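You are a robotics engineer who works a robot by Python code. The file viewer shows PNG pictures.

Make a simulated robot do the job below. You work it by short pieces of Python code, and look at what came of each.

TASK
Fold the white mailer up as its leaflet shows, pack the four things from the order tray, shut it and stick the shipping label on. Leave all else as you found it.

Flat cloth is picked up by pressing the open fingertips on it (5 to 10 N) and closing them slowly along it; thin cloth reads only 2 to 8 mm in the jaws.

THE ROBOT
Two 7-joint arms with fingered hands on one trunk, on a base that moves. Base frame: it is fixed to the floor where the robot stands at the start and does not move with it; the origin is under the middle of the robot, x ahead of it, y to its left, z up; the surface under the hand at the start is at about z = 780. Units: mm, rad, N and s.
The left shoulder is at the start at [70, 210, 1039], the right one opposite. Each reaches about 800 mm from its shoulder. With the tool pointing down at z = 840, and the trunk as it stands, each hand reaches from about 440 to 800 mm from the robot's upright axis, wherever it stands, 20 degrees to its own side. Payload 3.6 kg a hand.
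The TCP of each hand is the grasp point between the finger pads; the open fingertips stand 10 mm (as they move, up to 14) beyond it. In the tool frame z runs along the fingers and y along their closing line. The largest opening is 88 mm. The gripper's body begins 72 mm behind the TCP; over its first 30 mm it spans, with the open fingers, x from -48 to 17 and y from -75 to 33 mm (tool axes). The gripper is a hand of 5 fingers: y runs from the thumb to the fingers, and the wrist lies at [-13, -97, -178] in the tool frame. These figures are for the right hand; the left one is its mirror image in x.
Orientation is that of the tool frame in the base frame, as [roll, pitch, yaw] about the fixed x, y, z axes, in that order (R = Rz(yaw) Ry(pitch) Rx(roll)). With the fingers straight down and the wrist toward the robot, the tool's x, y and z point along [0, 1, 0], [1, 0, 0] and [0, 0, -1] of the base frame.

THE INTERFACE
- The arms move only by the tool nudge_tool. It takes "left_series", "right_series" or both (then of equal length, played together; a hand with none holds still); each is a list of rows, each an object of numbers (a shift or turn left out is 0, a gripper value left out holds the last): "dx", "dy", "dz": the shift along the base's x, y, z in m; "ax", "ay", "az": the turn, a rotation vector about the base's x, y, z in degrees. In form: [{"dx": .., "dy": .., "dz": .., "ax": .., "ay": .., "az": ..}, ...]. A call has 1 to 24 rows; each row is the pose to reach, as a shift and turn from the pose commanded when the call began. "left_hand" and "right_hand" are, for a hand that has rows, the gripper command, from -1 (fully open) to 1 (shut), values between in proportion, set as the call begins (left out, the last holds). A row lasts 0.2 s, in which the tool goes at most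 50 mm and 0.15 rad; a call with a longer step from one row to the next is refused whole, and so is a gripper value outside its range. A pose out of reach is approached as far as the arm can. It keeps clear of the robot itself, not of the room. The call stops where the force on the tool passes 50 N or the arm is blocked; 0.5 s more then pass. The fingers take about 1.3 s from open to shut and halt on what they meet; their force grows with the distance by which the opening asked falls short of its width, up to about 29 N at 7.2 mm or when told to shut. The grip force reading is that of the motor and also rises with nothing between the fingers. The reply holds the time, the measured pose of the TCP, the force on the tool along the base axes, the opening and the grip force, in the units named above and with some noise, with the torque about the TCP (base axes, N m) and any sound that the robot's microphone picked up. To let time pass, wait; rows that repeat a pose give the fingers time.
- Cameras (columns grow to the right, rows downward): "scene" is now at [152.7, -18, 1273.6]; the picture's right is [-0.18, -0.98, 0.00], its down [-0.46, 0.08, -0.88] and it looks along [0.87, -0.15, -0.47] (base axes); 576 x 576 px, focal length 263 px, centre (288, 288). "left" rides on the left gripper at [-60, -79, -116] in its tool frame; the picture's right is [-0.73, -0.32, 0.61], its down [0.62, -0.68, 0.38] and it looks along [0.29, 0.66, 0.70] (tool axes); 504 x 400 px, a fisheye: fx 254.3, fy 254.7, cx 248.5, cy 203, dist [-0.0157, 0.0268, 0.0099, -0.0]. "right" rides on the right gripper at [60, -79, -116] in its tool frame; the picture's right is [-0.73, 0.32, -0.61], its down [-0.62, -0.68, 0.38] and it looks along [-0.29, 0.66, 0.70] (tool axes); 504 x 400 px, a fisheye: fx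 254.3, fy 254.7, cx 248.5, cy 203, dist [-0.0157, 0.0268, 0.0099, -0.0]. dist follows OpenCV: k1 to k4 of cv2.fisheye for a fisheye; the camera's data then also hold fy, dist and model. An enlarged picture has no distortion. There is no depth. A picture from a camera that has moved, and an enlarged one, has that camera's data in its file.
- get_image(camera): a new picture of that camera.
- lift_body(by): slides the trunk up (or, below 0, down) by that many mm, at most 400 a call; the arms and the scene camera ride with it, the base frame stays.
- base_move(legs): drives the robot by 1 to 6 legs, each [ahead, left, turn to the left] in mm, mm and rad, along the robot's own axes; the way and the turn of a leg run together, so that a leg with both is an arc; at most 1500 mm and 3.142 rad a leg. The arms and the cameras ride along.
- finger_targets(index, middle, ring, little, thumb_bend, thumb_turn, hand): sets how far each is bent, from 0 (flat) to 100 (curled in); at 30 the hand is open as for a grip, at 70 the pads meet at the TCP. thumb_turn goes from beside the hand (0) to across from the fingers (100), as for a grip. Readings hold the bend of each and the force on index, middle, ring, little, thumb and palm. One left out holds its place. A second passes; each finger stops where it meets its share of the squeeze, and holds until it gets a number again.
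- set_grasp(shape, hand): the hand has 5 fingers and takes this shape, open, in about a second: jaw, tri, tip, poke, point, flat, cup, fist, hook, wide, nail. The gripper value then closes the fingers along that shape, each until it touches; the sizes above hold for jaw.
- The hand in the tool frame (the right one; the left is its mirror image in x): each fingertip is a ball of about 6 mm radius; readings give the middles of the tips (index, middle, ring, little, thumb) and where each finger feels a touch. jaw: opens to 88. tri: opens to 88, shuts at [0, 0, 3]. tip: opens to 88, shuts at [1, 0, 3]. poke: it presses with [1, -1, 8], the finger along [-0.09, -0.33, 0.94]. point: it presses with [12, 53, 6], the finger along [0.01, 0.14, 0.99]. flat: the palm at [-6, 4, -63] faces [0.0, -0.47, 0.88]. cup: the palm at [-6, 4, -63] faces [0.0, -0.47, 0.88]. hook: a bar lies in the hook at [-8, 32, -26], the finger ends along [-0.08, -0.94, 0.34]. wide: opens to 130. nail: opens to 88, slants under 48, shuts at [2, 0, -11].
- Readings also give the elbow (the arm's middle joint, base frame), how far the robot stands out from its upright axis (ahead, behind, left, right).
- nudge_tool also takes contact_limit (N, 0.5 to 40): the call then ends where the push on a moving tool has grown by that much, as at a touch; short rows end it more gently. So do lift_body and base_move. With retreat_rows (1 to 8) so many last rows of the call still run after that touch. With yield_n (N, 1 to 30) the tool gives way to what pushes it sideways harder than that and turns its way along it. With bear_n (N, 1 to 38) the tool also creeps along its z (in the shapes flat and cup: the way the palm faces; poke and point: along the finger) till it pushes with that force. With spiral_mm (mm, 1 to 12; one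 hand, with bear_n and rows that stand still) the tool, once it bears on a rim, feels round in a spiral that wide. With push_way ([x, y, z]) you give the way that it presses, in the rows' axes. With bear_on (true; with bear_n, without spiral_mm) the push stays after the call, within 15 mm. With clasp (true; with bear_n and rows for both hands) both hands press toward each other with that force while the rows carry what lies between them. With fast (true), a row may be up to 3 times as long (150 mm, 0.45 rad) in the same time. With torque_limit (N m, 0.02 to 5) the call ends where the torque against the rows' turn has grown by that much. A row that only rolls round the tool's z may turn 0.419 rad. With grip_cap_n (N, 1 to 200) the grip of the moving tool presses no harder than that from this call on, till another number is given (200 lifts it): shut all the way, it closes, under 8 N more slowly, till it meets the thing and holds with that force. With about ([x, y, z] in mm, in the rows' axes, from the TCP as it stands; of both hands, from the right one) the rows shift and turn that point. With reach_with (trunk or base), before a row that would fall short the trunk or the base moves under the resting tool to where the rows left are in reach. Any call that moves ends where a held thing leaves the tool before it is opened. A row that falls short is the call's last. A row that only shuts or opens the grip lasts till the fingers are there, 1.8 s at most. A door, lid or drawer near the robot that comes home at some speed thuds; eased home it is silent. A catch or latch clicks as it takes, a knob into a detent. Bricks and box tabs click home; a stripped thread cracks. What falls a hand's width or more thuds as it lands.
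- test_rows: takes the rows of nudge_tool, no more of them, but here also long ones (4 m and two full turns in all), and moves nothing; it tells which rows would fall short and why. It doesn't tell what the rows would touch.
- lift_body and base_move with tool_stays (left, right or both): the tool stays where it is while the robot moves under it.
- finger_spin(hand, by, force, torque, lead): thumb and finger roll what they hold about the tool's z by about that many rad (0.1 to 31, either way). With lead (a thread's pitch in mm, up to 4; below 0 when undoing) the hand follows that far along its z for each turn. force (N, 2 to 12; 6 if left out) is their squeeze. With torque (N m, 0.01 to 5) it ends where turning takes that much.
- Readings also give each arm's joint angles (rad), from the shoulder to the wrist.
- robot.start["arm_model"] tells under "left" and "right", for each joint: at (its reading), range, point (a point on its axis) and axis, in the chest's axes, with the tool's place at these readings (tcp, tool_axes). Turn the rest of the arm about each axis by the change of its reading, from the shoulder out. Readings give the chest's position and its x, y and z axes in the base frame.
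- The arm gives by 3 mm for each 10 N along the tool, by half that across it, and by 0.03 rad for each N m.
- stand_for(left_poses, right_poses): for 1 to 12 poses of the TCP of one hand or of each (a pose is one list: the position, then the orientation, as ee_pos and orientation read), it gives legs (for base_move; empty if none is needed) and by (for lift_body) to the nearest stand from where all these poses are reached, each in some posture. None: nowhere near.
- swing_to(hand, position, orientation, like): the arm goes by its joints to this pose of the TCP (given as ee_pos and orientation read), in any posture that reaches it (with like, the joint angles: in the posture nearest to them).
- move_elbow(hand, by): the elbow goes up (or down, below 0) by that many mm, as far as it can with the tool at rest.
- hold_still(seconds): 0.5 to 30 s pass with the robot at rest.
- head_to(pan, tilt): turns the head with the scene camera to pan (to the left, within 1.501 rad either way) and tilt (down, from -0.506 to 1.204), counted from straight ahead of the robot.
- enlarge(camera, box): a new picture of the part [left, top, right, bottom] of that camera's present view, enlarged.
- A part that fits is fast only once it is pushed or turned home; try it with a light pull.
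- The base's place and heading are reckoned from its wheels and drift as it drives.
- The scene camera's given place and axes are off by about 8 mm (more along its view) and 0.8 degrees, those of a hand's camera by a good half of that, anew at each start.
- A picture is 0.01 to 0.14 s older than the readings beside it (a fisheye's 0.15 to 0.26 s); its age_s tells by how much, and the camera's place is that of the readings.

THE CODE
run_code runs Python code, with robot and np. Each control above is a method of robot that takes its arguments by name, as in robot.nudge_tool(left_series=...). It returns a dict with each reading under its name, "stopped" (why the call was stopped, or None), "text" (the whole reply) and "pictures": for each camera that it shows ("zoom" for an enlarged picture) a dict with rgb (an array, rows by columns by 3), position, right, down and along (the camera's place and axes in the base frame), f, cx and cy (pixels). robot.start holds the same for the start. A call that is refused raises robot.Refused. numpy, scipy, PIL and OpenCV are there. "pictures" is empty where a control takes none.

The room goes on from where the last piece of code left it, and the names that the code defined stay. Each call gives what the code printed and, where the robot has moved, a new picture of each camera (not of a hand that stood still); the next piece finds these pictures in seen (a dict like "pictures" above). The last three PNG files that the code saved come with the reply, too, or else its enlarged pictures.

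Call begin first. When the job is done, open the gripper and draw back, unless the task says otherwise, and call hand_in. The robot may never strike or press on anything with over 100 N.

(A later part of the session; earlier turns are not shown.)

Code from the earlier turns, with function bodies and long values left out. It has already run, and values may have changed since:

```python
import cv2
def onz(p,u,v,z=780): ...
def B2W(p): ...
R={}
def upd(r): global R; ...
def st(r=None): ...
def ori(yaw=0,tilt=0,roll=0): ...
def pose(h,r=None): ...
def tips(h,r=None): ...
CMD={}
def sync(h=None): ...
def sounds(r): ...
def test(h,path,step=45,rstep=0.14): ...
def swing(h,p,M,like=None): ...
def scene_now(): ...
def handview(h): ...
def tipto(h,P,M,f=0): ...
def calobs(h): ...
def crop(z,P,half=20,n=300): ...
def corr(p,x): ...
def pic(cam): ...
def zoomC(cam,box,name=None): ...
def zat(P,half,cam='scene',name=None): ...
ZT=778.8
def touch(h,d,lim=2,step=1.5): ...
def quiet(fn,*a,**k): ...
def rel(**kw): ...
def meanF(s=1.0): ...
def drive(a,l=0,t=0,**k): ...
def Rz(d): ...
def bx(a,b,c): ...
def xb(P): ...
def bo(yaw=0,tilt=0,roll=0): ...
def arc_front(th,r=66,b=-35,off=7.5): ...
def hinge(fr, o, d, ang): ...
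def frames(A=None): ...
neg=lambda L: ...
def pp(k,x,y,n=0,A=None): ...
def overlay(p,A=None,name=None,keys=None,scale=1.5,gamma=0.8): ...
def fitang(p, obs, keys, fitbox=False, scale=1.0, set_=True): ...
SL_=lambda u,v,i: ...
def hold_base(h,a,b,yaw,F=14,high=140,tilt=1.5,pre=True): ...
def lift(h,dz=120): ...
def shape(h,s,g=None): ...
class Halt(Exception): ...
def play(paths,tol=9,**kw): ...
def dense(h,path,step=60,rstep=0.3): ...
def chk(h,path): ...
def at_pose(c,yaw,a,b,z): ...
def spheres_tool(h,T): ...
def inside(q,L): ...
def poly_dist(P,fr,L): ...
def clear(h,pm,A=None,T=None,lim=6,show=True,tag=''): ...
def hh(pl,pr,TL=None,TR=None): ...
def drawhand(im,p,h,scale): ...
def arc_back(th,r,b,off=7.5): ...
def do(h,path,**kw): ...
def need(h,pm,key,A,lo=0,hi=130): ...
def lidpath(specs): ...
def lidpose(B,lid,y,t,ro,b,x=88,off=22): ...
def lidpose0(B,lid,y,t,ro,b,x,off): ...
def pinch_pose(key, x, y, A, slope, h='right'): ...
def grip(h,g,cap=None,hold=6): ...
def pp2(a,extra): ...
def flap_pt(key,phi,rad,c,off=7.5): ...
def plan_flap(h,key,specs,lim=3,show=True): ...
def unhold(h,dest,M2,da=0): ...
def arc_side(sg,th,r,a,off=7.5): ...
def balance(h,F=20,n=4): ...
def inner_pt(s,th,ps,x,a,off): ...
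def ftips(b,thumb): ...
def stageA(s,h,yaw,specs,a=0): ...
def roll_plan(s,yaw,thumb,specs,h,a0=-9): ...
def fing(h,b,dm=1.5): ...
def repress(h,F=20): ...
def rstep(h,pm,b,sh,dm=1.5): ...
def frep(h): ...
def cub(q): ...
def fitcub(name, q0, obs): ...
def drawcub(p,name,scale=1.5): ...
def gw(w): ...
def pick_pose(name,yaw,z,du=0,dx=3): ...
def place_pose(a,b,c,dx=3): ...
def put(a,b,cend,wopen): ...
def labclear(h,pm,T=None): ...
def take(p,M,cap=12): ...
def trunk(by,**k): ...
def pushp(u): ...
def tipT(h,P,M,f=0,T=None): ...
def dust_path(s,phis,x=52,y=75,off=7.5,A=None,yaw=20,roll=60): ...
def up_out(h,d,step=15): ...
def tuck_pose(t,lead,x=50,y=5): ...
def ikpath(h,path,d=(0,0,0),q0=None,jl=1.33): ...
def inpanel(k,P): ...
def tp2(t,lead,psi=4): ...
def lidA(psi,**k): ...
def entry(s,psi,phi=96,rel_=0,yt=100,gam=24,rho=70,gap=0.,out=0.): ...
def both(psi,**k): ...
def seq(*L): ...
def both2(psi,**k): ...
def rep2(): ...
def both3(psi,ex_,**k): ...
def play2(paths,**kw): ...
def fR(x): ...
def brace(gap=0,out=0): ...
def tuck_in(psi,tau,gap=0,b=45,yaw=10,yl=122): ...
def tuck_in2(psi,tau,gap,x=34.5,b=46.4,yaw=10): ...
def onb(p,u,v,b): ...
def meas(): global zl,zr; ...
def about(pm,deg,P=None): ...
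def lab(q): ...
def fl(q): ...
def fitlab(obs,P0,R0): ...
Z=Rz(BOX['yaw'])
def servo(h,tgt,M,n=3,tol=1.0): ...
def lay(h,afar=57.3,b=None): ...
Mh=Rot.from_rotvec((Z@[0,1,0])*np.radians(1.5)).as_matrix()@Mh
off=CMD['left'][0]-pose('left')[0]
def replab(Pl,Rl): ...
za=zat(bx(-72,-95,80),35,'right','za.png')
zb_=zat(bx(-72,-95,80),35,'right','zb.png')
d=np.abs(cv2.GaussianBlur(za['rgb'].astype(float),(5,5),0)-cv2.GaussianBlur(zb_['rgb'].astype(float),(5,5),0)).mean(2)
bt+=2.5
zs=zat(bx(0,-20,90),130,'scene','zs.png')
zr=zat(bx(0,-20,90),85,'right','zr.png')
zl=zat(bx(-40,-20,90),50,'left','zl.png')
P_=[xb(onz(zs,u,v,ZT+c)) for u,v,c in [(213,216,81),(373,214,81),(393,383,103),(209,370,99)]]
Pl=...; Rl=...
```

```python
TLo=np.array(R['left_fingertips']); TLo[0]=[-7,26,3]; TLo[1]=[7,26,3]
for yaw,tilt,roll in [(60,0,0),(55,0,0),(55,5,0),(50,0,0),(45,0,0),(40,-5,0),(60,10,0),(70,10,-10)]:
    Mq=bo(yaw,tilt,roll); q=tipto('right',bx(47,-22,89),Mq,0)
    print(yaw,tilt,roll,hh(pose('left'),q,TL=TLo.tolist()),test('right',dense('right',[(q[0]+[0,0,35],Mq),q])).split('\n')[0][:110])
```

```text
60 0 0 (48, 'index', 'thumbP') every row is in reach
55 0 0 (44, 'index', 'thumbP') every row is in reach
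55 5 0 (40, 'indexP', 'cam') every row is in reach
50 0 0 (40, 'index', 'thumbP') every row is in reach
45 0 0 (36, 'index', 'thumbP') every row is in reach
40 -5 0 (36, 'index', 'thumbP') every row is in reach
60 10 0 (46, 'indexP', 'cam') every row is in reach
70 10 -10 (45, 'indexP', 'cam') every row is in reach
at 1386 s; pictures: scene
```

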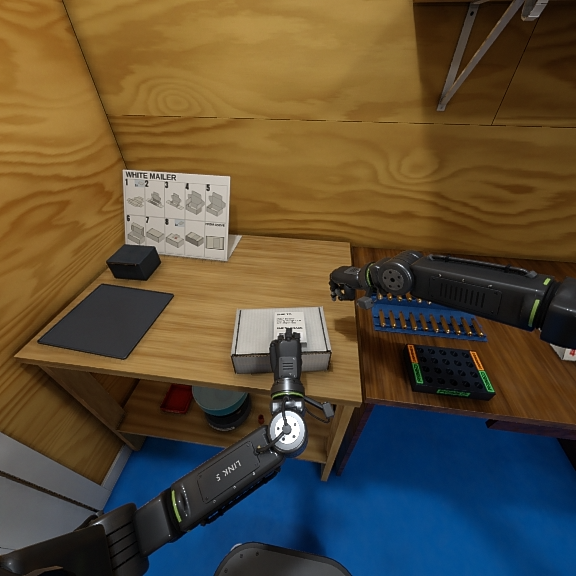

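```python
play2({'left':[(CMD['left'][0]+Z@[-1,-1.5,-3],Mh)]},step=1,keep=True,quiet=True,contact_limit=2.5,hold=1); print(xb(pose('left')[0]).round(1),R['left_finger forces'],R.get('left_touch'))
Mq=bo(60,5); q=tipto('right',bx(48,-23,89),Mq,0)
do('right',[(q[0]+Z@[0,-50,40],Mq),(q[0]+[0,0,25],Mq)],step=15); do('right',[(q[0]+[0,0,6],Mq)],step=4,keep=True,hold=2)
print(xb(tips('right')[0]).round(1),R['right_finger forces'])
for k in range(10):
    play2({'right':[(CMD['right'][0]+[0,0,-1.2],Mq)]},keep=True,quiet=True,hold=2)
    print(xb(tips('right')[0]).round(1),R['right_finger forces'][0],R['left_finger forces'])
    if R['right_finger forces'][0]>1.0: break
zs=zat(bx(0,-20,90),130,'scene','zs.png'); zr=zat(bx(10,-20,90),70,'right','zr.png')
```

```text
[-44.9 -25.2  97.5] [3.6, 4.2, 0.0, 0.1, 7.4, 0.0] [[-7.8, 0.2, 5.7], [7.6, 1.4, 4.9], None, None, [-0.5, -2.7, 0.2]]
[ 48.  -21.4  96.2] [0.1, 0.0, 0.0, 0.1, 0.0, 0.0]
[ 47.5 -21.5  95.5] 0.1 [3.1, 4.3, 0.0, 0.0, 7.0, 0.0]
[ 48.3 -21.6  94.6] 0.0 [3.1, 4.4, 0.1, 0.1, 7.0, 0.0]
[ 48.5 -21.7  90.8] 0.1 [3.1, 4.4, 0.0, 0.0, 7.1, 0.1]
[ 47.2 -21.6  92.6] 0.0 [3.0, 4.4, 0.0, 0.0, 6.9, 0.0]
[ 47.6 -19.8  89.5] 0.6 [2.9, 4.5, 0.0, 0.1, 6.9, 0.1]
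[ 48.8 -18.7  89.2] 3.6 [2.8, 4.3, 0.0, 0.0, 6.8, 0.0]
at 1396 s; pictures: scene, right, left, zs.png, zr.png
```

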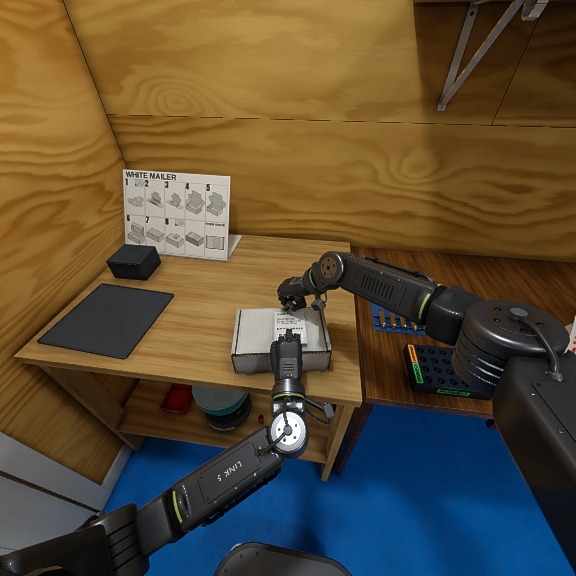

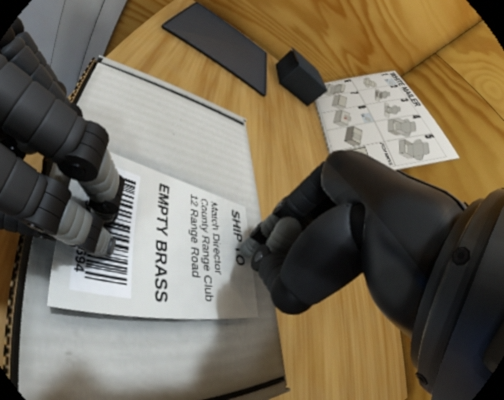

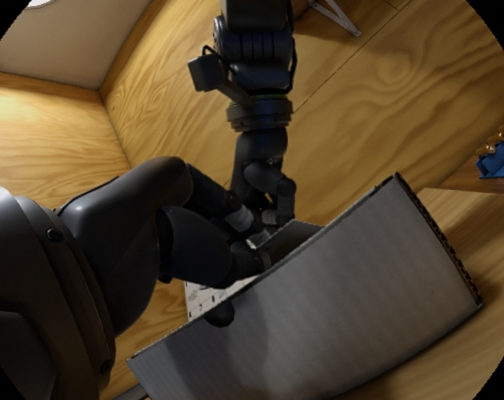

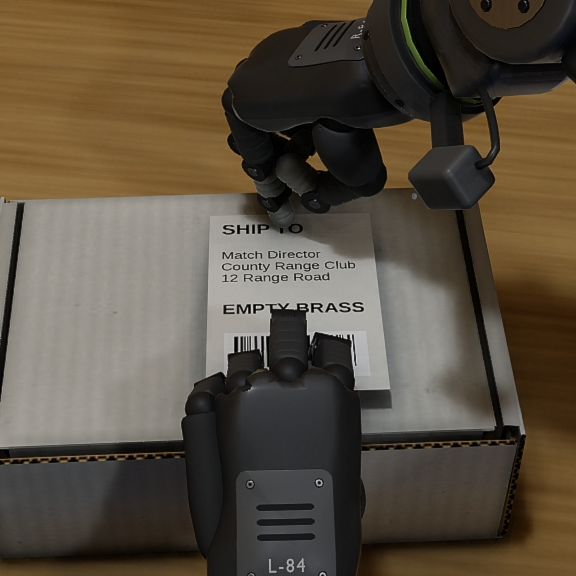

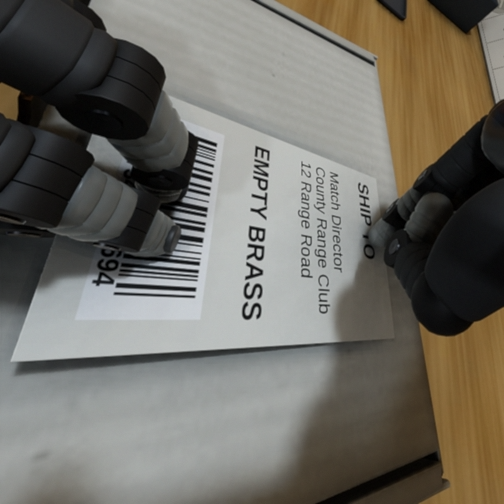

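```python
print(R['left_bend'])
upd(robot.finger_targets(hand='left',index=56.,middle=56.,thumb_bend=float(min(R['left_bend'][4],69)))); frep('left'); print(R['right_finger forces'])
z1=zat(bx(-20,-20,90),70,'right','z1.png')
sync('left'); p,M=pose('left')
for d in (8,16,26):
    play2({'left':[(p+Z@[-d,0,0.5],M)]},step=2,keep=True,quiet=True,contact_limit=3); print(xb(tips('left')[4]).round(1),R['left_finger forces'],R['right_finger forces'][0])
    if R['stopped']: break
z2=zat(bx(-20,-20,90),70,'right','z2.png'); zs=zat(bx(0,-20,90),130,'scene','zs.png')
```

```text
[70.0, 70.0, 100.0, 100.0, 70.0, 100.0]
[ 0.4  0.3 -1.6] [0.1, 0.1, 0.1, 0.0, 0.4, 0.1] [64.0, 62.0, 100.0, 100.0, 71.0, 100.0] [[-35.2, -32.9, 108.0], [-35.1, -18.6, 108.8], [-94.2, -3.4, 119.0], [-44.5, -26.0, 90.6]] None
[5.0, 0.1, 0.0, 0.0, 0.0, 0.1]
[-53.6 -24.5  90.1] [0.0, 0.1, 0.1, 0.0, 0.2, 0.0] 3.4
[-62.5 -24.3  89.5] [0.1, 0.0, 0.0, 0.1, 0.2, 0.0] 3.1
[-73.3 -23.3  91. ] [0.1, 0.0, 0.1, 0.0, 0.0, 0.1] 2.4
at 1402 s; pictures: scene, left, z1.png, z2.png, zs.png
```

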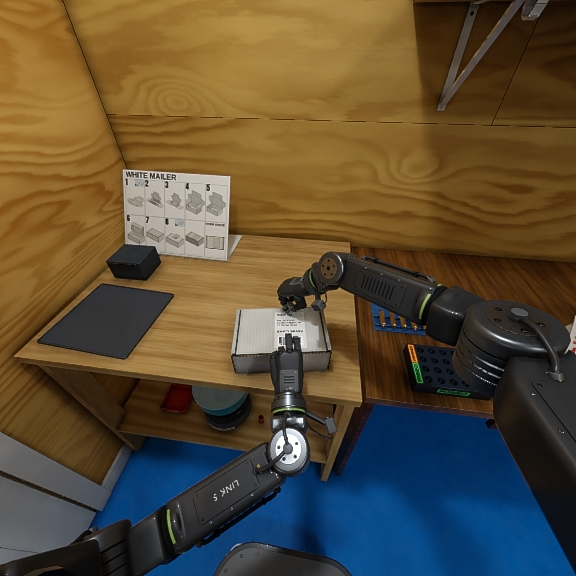

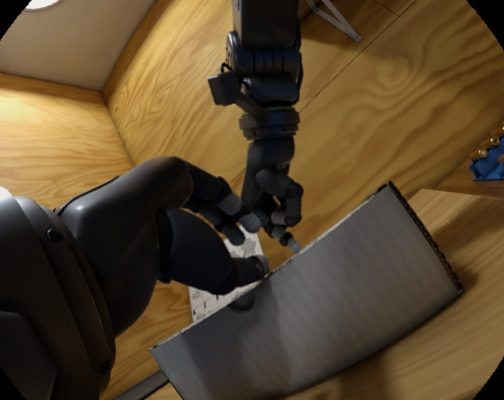

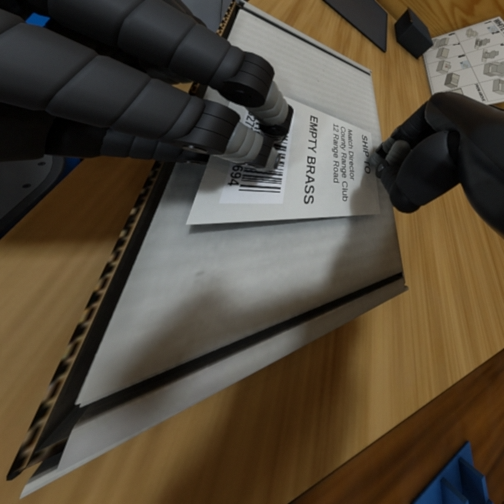

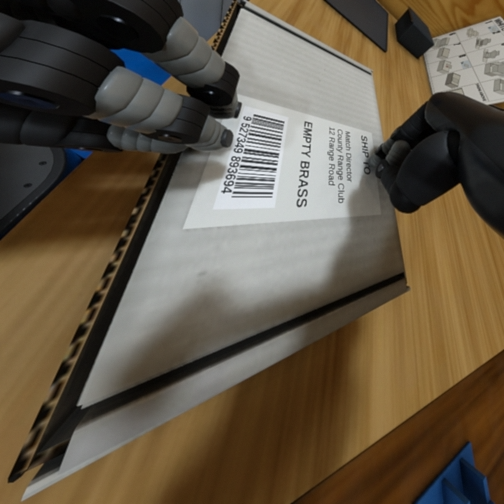

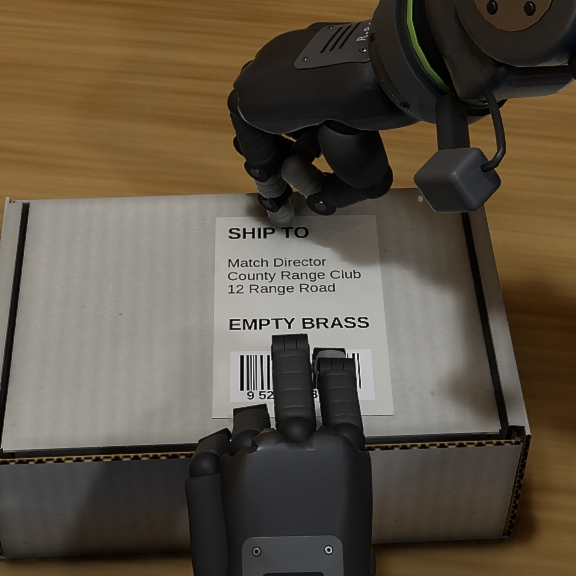

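```python
p,M=pose('left')
do('left',[(p+Z@[-25,0,12],M),(p+Z@[-35,60,50],M),(np.array([500,280,930.]),ori(-5,45))],step=20)
sync('right'); p,M=pose('right'); play2({'right':[(p+[0,0,8],M)]},step=2,quiet=True); do('right',[(p+Z@[10,-110,60],M)],step=20)
zs=zat(bx(0,0,70),135,'scene','zs.png'); st()
```

```text
t=1411.6 stop=None
 left: W[500.8 279.4 927.9] F[ 0.9 -0.3  0. ] w=14.1 fingers ff=[0.0, 0.0, 0.1, 0.1, 0.0, 0.0] elb[  80.4  456.  1101.6]
 right: W[652.2 -87.4 931.1] F[-0.3 -0.1  1.3] w=0.1 poke ff=[0.0, 0.1, 0.0, 0.0, 0.0, 0.1] elb[ 374.8 -345.3 1129.5]
at 1412 s; pictures: scene, right, left, zs.png
```

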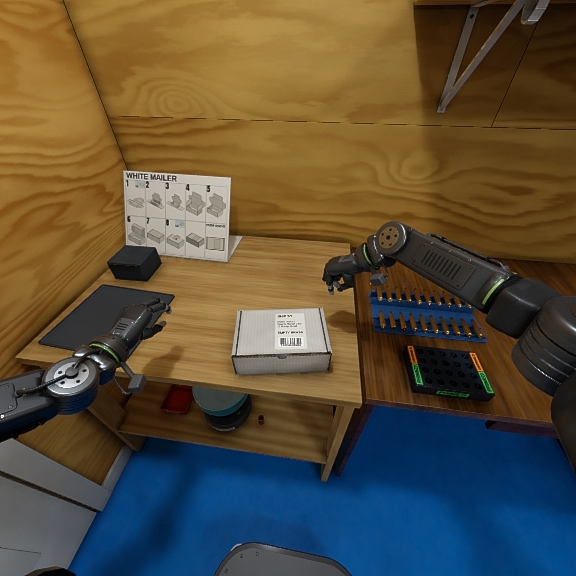

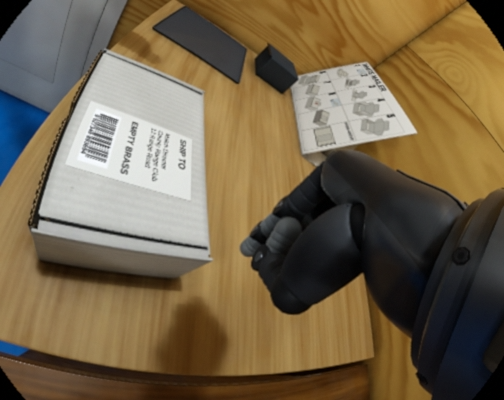

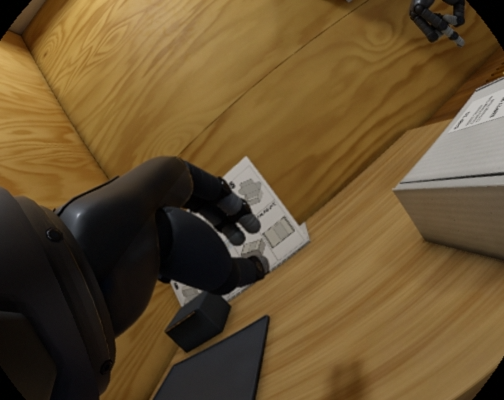

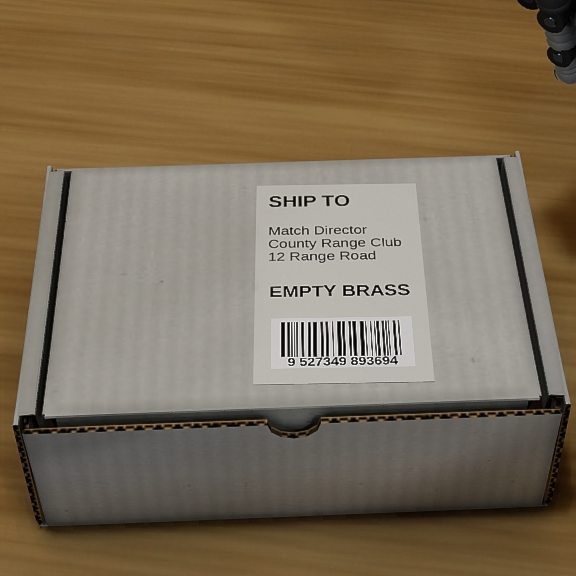

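```python
def labpos(lidpx,labpx):
    Hh=cv2.getPerspectiveTransform(np.float32(lidpx),np.float32([(70.7,102.5),(70.7,-102.5),(-70.8,-103),(-70.8,103)]))
    Q=cv2.perspectiveTransform(np.float32([labpx]),Hh)[0]; d=(Q[0]+Q[1]-Q[2]-Q[3])/2
    print(Q.round(1).tolist(),'centre',Q.mean(0).round(1),'yaw',np.degrees(np.arctan2(d[1],d[0])).round(1))
labpos([(72,171),(496,157),(542,398),(45,416)],[(257,186),(415,183),(433,381),(254,384)])
def dab(a,b,F=7,M=None):
    M=Mq if M is None else M
    q=tipto('right',bx(a,b,89),M,0)
    do('right',[(q[0]+[0,0,14],M)],step=15)
    play2({'right':[(q[0]+[0,0,-12],M)]},step=1.5,keep=True,quiet=True,contact_limit=4)
    f=meanF(0.5)['right'][2]
    for k in range(4):
        if f>F-1.5: break
        play2({'right':[(CMD['right'][0]+[0,0,-min(2.5,(F-f)/2.5)],M)]},keep=True,quiet=True); f=meanF(0.5)['right'][2]
    f=meanF(1.0)['right']; print((a,b),'tip',xb(tips('right')[0]).round(1),'F',f,R['right_finger forces'][0],sounds(R))
    play2({'right':[(CMD['right'][0]+[0,0,16],M)]},step=4,keep=True,quiet=True)
Mq=bo(45,5)
dab(0,-22)
zs=zat(bx(0,0,70),135,'scene','zs.png')
```

```text
[[56.599998474121094, 13.5], [55.099998474121094, -61.70000076293945], [-60.20000076293945, -58.70000076293945], [-58.5, 16.5]] centre [ -1.7 -22.6] yaw -1.5
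STOPPED: stopped in row 15 (right hand): the force on the tool changed by as much as was asked; the commanded pose now lies on the row's line, as far along as the tool got
(0, -22) tip [  0.8 -23.2  85.9] F [-0.8 -0.1  6.4] 5.7 []
at 1421 s; pictures: scene, right, zs.png
```

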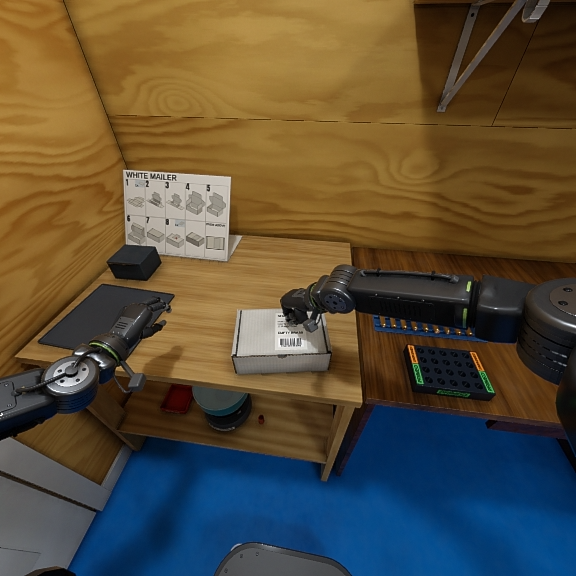

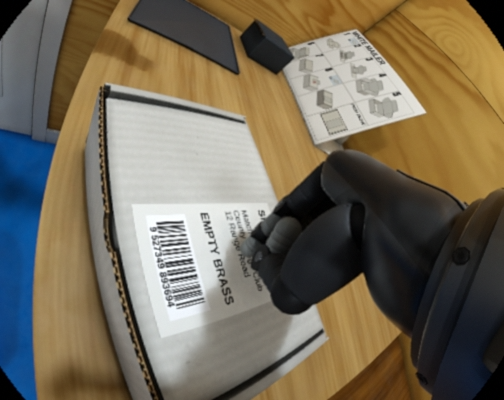

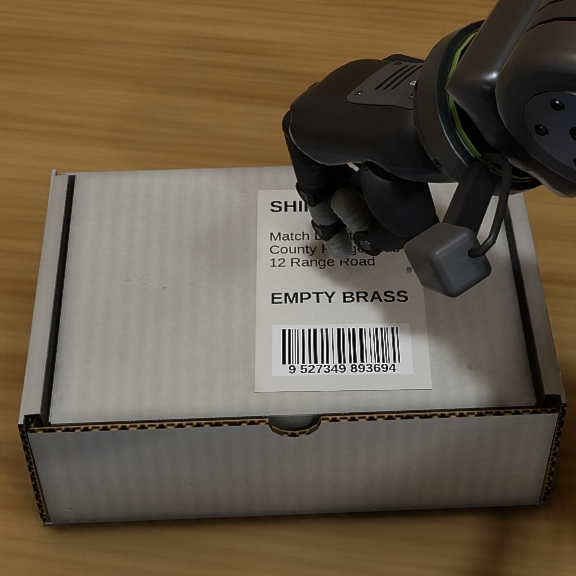

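```python
print(st())
zat(bx(0,0,70),135,'scene','zs.png')
```

```text
t=1421.5 stop=None
 left: W[501.1 279.  927.6] F[ 0.1  0.2 -0.6] w=14.1 fingers ff=[0.0, 0.0, 0.0, 0.0, 0.0, 0.0] elb[  81.2  458.5 1104.7]
 right: W[578.    5.  882.2] F[-1.2  0.2 -0.1] w=0.1 poke ff=[0.1, 0.1, 0.0, 0.0, 0.0, 0.0] elb[ 381.6 -334.  1146.8]
None
at 1421 s; pictures: zs.png
```

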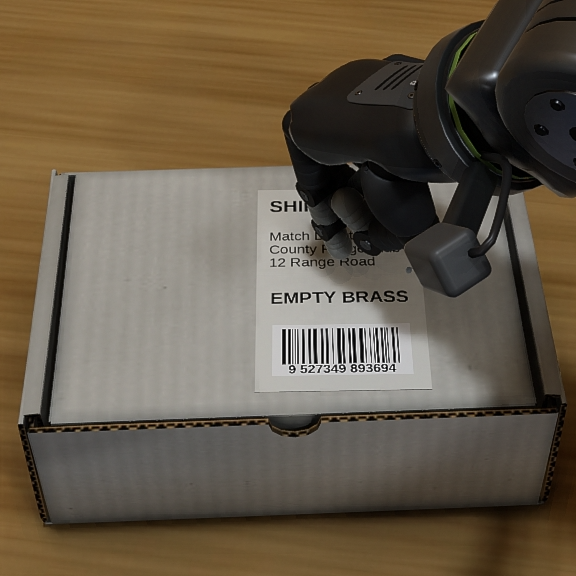

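```python
for a,b in [(44,3),(44,-49),(-47,-47),(-47,4)]:
    dab(a,b,F=7)
print(st())
zat(bx(0,0,70),135,'scene','zs.png')
```

```text
STOPPED: stopped in row 12 (right hand): the force on the tool changed by as much as was asked; the commanded pose now lies on the row's line, as far along as the tool got
(44, 3) tip [41.1  3.3 87.5] F [-1.8 -2.6  7.4] 8.5 []
STOPPED: stopped in row 14 (right hand): the force on the tool changed by as much as was asked; the commanded pose now lies on the row's line, as far along as the tool got
(44, -49) tip [ 43.9 -50.8  88.7] F [-0.2 -1.6  6. ] 6.3 []
STOPPED: stopped in row 16 (right hand): the force on the tool changed by as much as was asked; the commanded pose now lies on the row's line, as far along as the tool got
(-47, -47) tip [-47.5 -45.8  85.1] F [ 1.3 -0.7  4.9] 5.0 []
STOPPED: stopped in row 17 (right hand): the force on the tool changed by as much as was asked; the commanded pose now lies on the row's line, as far along as the tool got
(-47, 4) tip [-46.5   1.1  84.2] F [-0.9 -1.4  6.5] 5.9 []
t=1460.6 stop=None
 left: W[501.4 280.3 927.7] F[-0.2 -0.5 -0.6] w=14.1 fingers ff=[0.1, 0.0, 0.1, 0.0, 0.1, 0.0] elb[  83.5  456.4 1102.2]
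 right: W[525.5  20.8 878.9] F[-0.6  0.3  0.1] w=0.1 poke ff=[0.0, 0.0, 0.1, 0.1, 0.0, 0.0] elb[ 378.4 -346.6 1132.9]
None
at 1461 s; pictures: scene, right, zs.png
```

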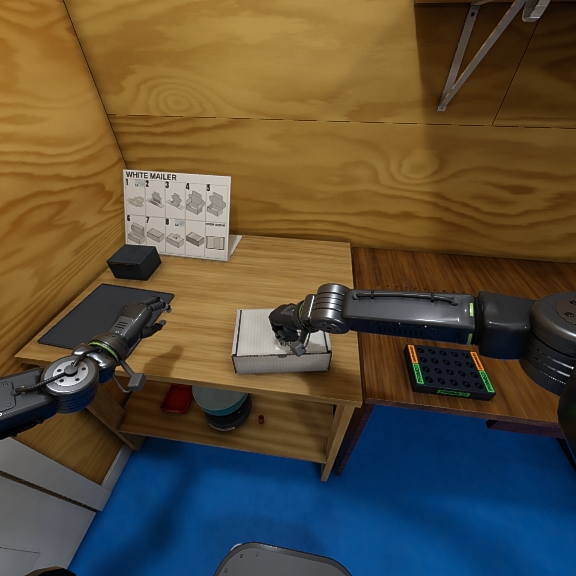

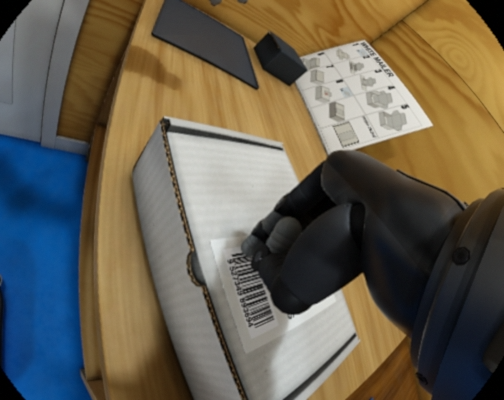

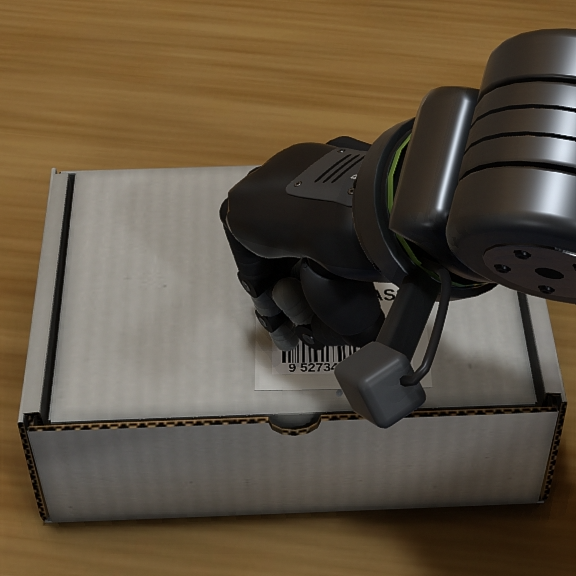

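```python
zoomC('scene',[118,160,238,280],'l1.png')
zoomC('scene',[160,210,230,270],'l2.png')
```

```text
at 1461 s; pictures: l1.png, l2.png
```

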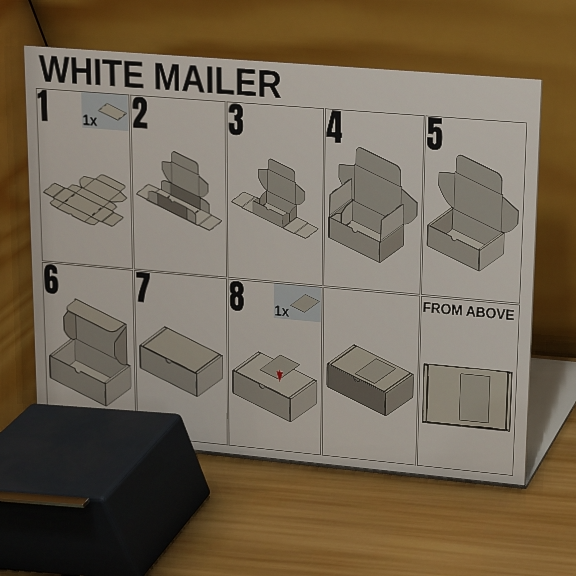

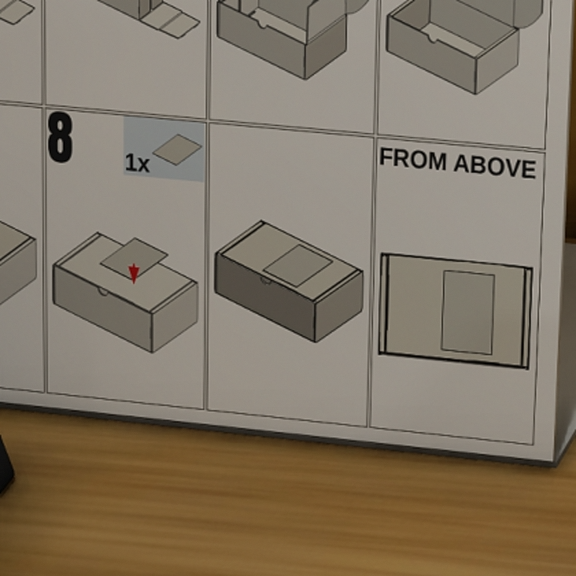

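```python
for a,b,F in [(0,4,8),(46,-22,8),(23,-22,9),(0,-48,8),(0,-22,10),(-23,-22,9),(-46,-22,8)]:
    dab(a,b,F=F)
print(st())
zat(bx(0,0,70),135,'scene','zs.png')
```

```text
STOPPED: stopped in row 15 (right hand): the force on the tool changed by as much as was asked; the commanded pose now lies on the row's line, as far along as the tool got
(0, 4) tip [ 2.   5.6 88. ] F [1.4 0.7 8.1] 7.6 []
STOPPED: stopped in row 14 (right hand): the force on the tool changed by as much as was asked; the commanded pose now lies on the row's line, as far along as the tool got
(46, -22) tip [ 43.5 -22.3  89. ] F [-2.4 -2.9 10.7] 10.7 []
STOPPED: stopped in row 14 (right hand): the force on the tool changed by as much as was asked; the commanded pose now lies on the row's line, as far along as the tool got
(23, -22) tip [ 22.5 -23.8  87.1] F [-0.7  0.4  8.2] 8.2 []
STOPPED: stopped in row 15 (right hand): the force on the tool changed by as much as was asked; the commanded pose now lies on the row's line, as far along as the tool got
(0, -48) tip [  0.1 -49.4  88.4] F [-0.4 -0.5  7.4] 7.9 []
STOPPED: stopped in row 17 (right hand): the force on the tool changed by as much as was asked; the commanded pose now lies on the row's line, as far along as the tool got
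(0, -22) tip [  2.3 -20.5  86.3] F [-0.6 -1.4 10.5] 10.5 []
STOPPED: stopped in row 15 (right hand): the force on the tool changed by as much as was asked; the commanded pose now lies on the row's line, as far along as the tool got
(-23, -22) tip [-33.6 -29.1  86.3] F [1.  1.1 3.7] 1.9 []
STOPPED: stopped in row 15 (right hand): the force on the tool changed by as much as was asked; the commanded pose now lies on the row's line, as far along as the tool got
(-46, -22) tip [-44.2 -23.5  85.7] F [0.6 1.2 5. ] 4.8 []
t=1529.7 stop=None
 left: W[502.  279.8 928.2] F[ 0.2  0.6 -0.2] w=14.1 fingers ff=[0.0, 0.0, 0.0, 0.1, 0.0, 0.1] elb[  77.4  451.1 1094.7]
 right: W[532.3  -4.9 879.2] F[-0.   0.1  0.4] w=0.1 poke ff=[0.0, 0.0, 0.1, 0.0, 0.0, 0.0] elb[ 364.1 -370.5 1111.6]
None
at 1530 s; pictures: scene, right, zs.png
```

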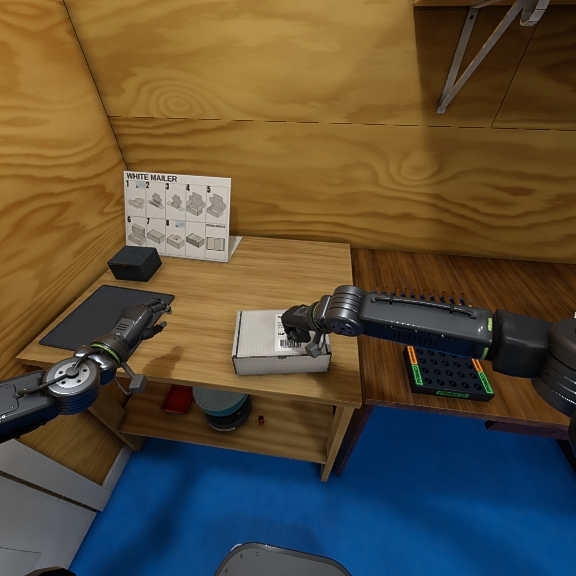

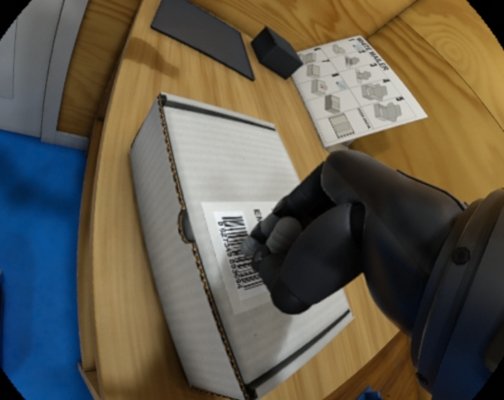

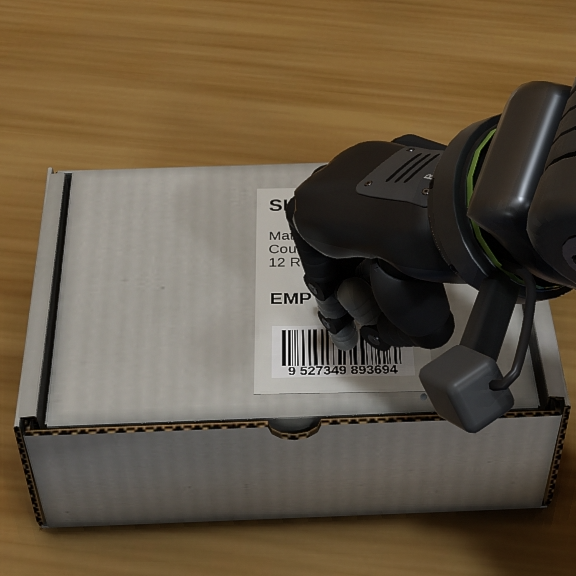

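```python
print(CMD['right'][0])
p0=CMD['right'][0]
do('right',[(p0+[0,0,70],Mq)],step=15)
print(st())
```

```text
[532.3  -4.8 878.5]
t=1531.3 stop=None
 left: W[502.1 280.  928.1] F[ 1.3  0.2 -0.4] w=14.1 fingers ff=[0.0, 0.1, 0.1, 0.0, 0.0, 0.1] elb[  79.1  452.6 1097.2]
 right: W[531.5  -4.8 947.2] F[ 0.1  0.7 -0.8] w=0.1 poke ff=[0.0, 0.0, 0.0, 0.0, 0.0, 0.0] elb[ 364.8 -376.1 1149. ]
None
at 1531 s; pictures: scene, right
```

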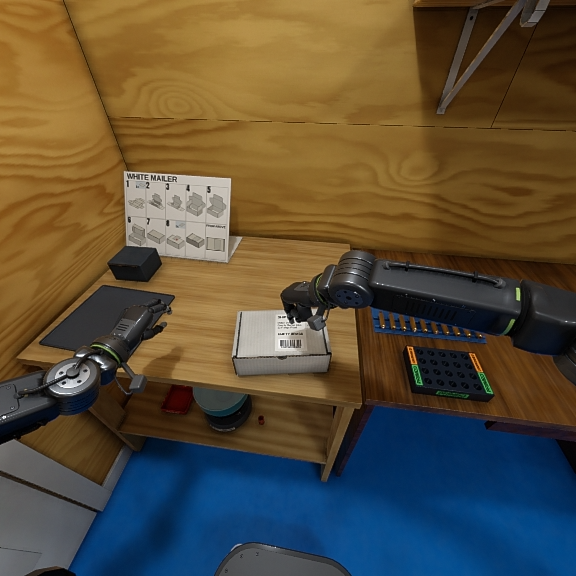

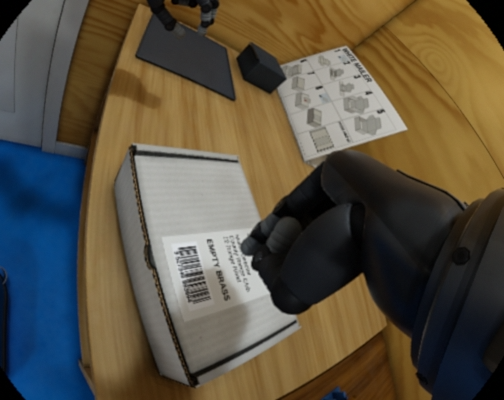

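```python
do('right',[(np.array([470,-200,950.]),ori(30,10)),(np.array([450,-300,950.]),ori(10,10))],step=30)
shape('right','jaw'); shape('left','jaw')
upd(robot.hold_still(seconds=8))
print(st())
zat(bx(0,0,70),135,'scene','zs.png')
```

```text
t=1545.8 stop=None
 left: W[501.7 279.3 928.5] F[-0.6  0.3 -0.4] w=83.1 jaw ff=[0.0, 0.0, 0.0, 0.0, 0.0, 0.1] elb[  79.   453.2 1099.6]
 right: W[ 449.5 -296.5  949.9] F[-0.1 -0.7  0.4] w=86.9 jaw ff=[0.1, 0.0, 0.1, 0.0, 0.0, 0.0] elb[ 155.5 -563.5 1147.3]
None
at 1546 s; pictures: scene, right, left, zs.png
```

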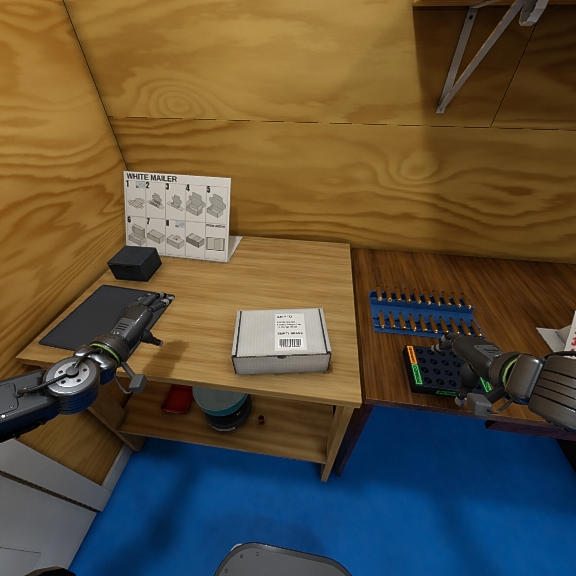

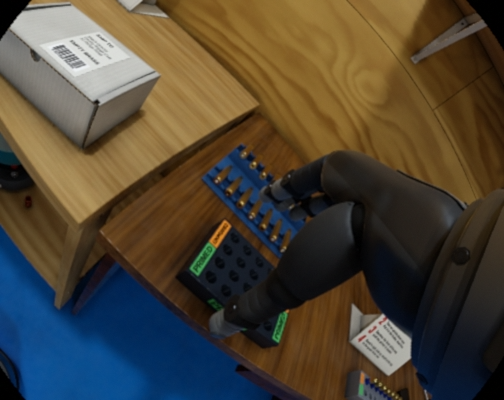

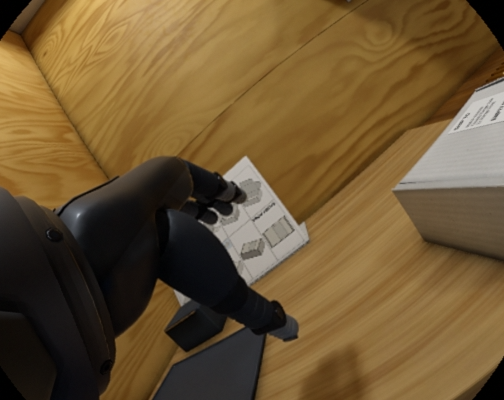

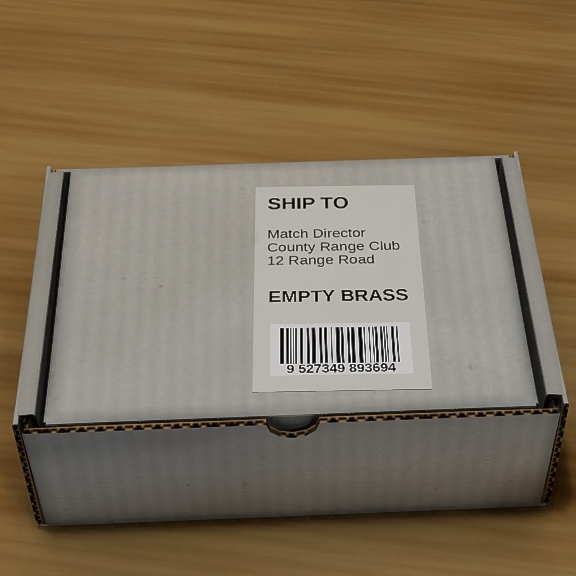

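```python
labpos([(71,172),(496,158),(537,408),(45,423)],[(255,187),(414,184),(432,388),(252,392)])
zat(bx(0,0,60),150,'right','zr.png')
zat(bx(0,50,60),150,'left','zl.png')
from PIL import Image
a=robot.start['pictures']['scene']['rgb']; b=pic('scene')['rgb']
Image.fromarray(np.hstack([a,b]).astype(np.uint8)).save('cmp.png')
```

```text
[[57.20000076293945, 13.699999809265137], [55.79999923706055, -61.900001525878906], [-59.29999923706055, -60.20000076293945], [-58.5, 16.0]] centre [ -1.2 -23.1] yaw -1.0
at 1546 s; pictures: zr.png, zl.png, cmp.png
```

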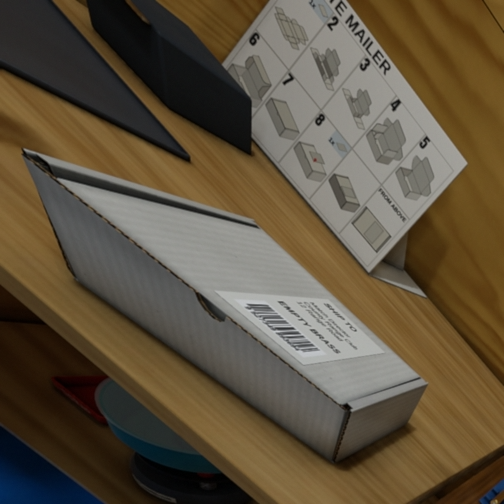

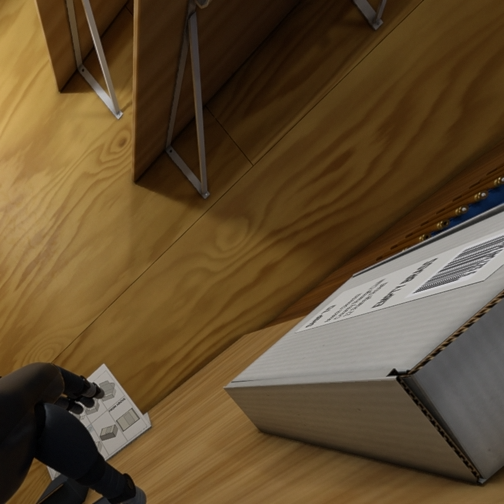

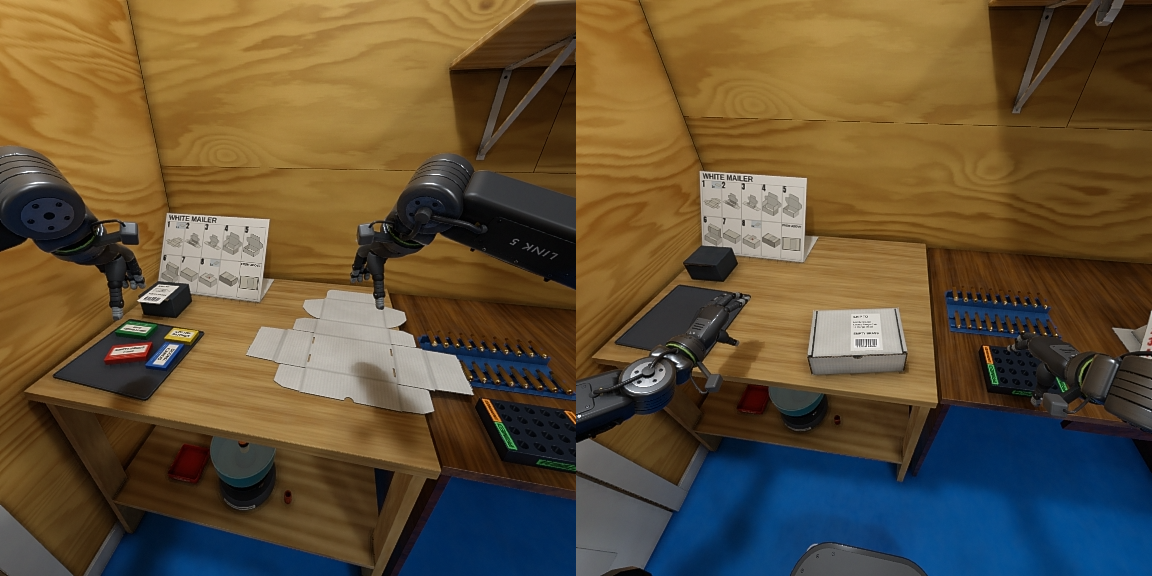

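```python
upd(robot.hold_still(seconds=25))
print(st())
zat(bx(0,0,70),135,'scene','zs.png')
zat(bx(0,0,60),150,'right','zr.png')
```

```text
t=1570.8 stop=None
 left: W[501.7 279.3 928.5] F[0.4 0.5 0.7] w=83.1 jaw ff=[0.0, 0.0, 0.1, 0.1, 0.1, 0.1] elb[  79.   453.2 1099.6]
 right: W[ 449.5 -296.5  949.9] F[-0.7 -0.9  0.5] w=86.9 jaw ff=[0.0, 0.0, 0.0, 0.0, 0.1, 0.0] elb[ 155.5 -563.5 1147.3]
None
at 1571 s; pictures: scene, zs.png, zr.png
```

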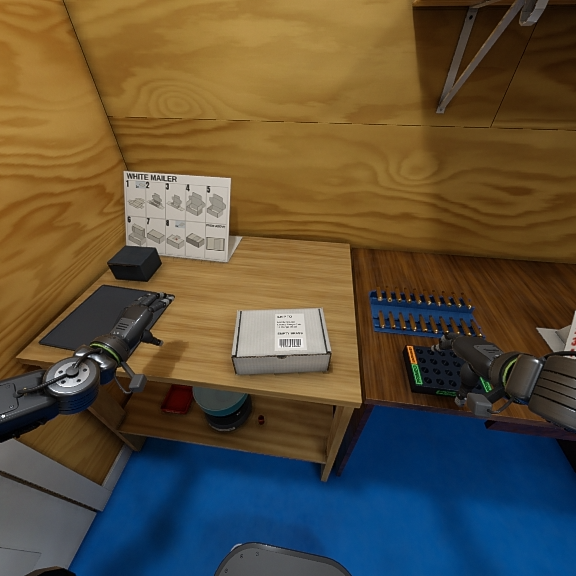

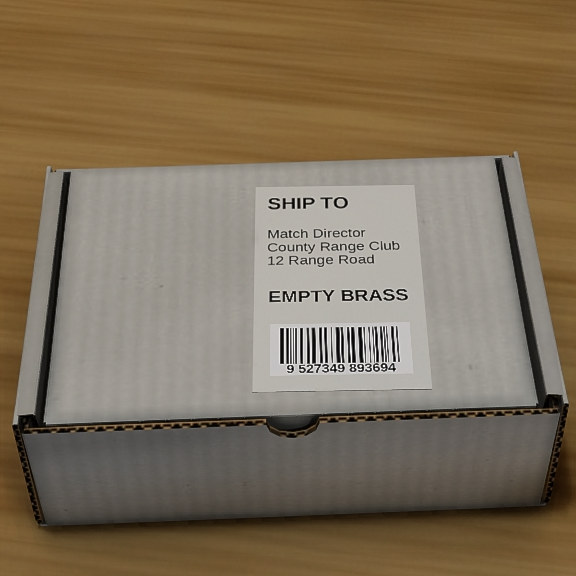

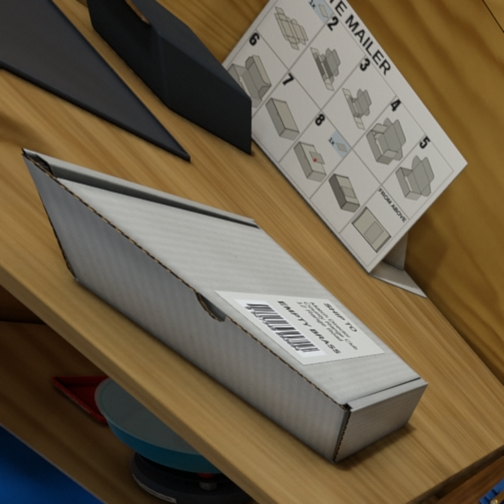

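Request:
hand_in()

```text
Handed in.
```

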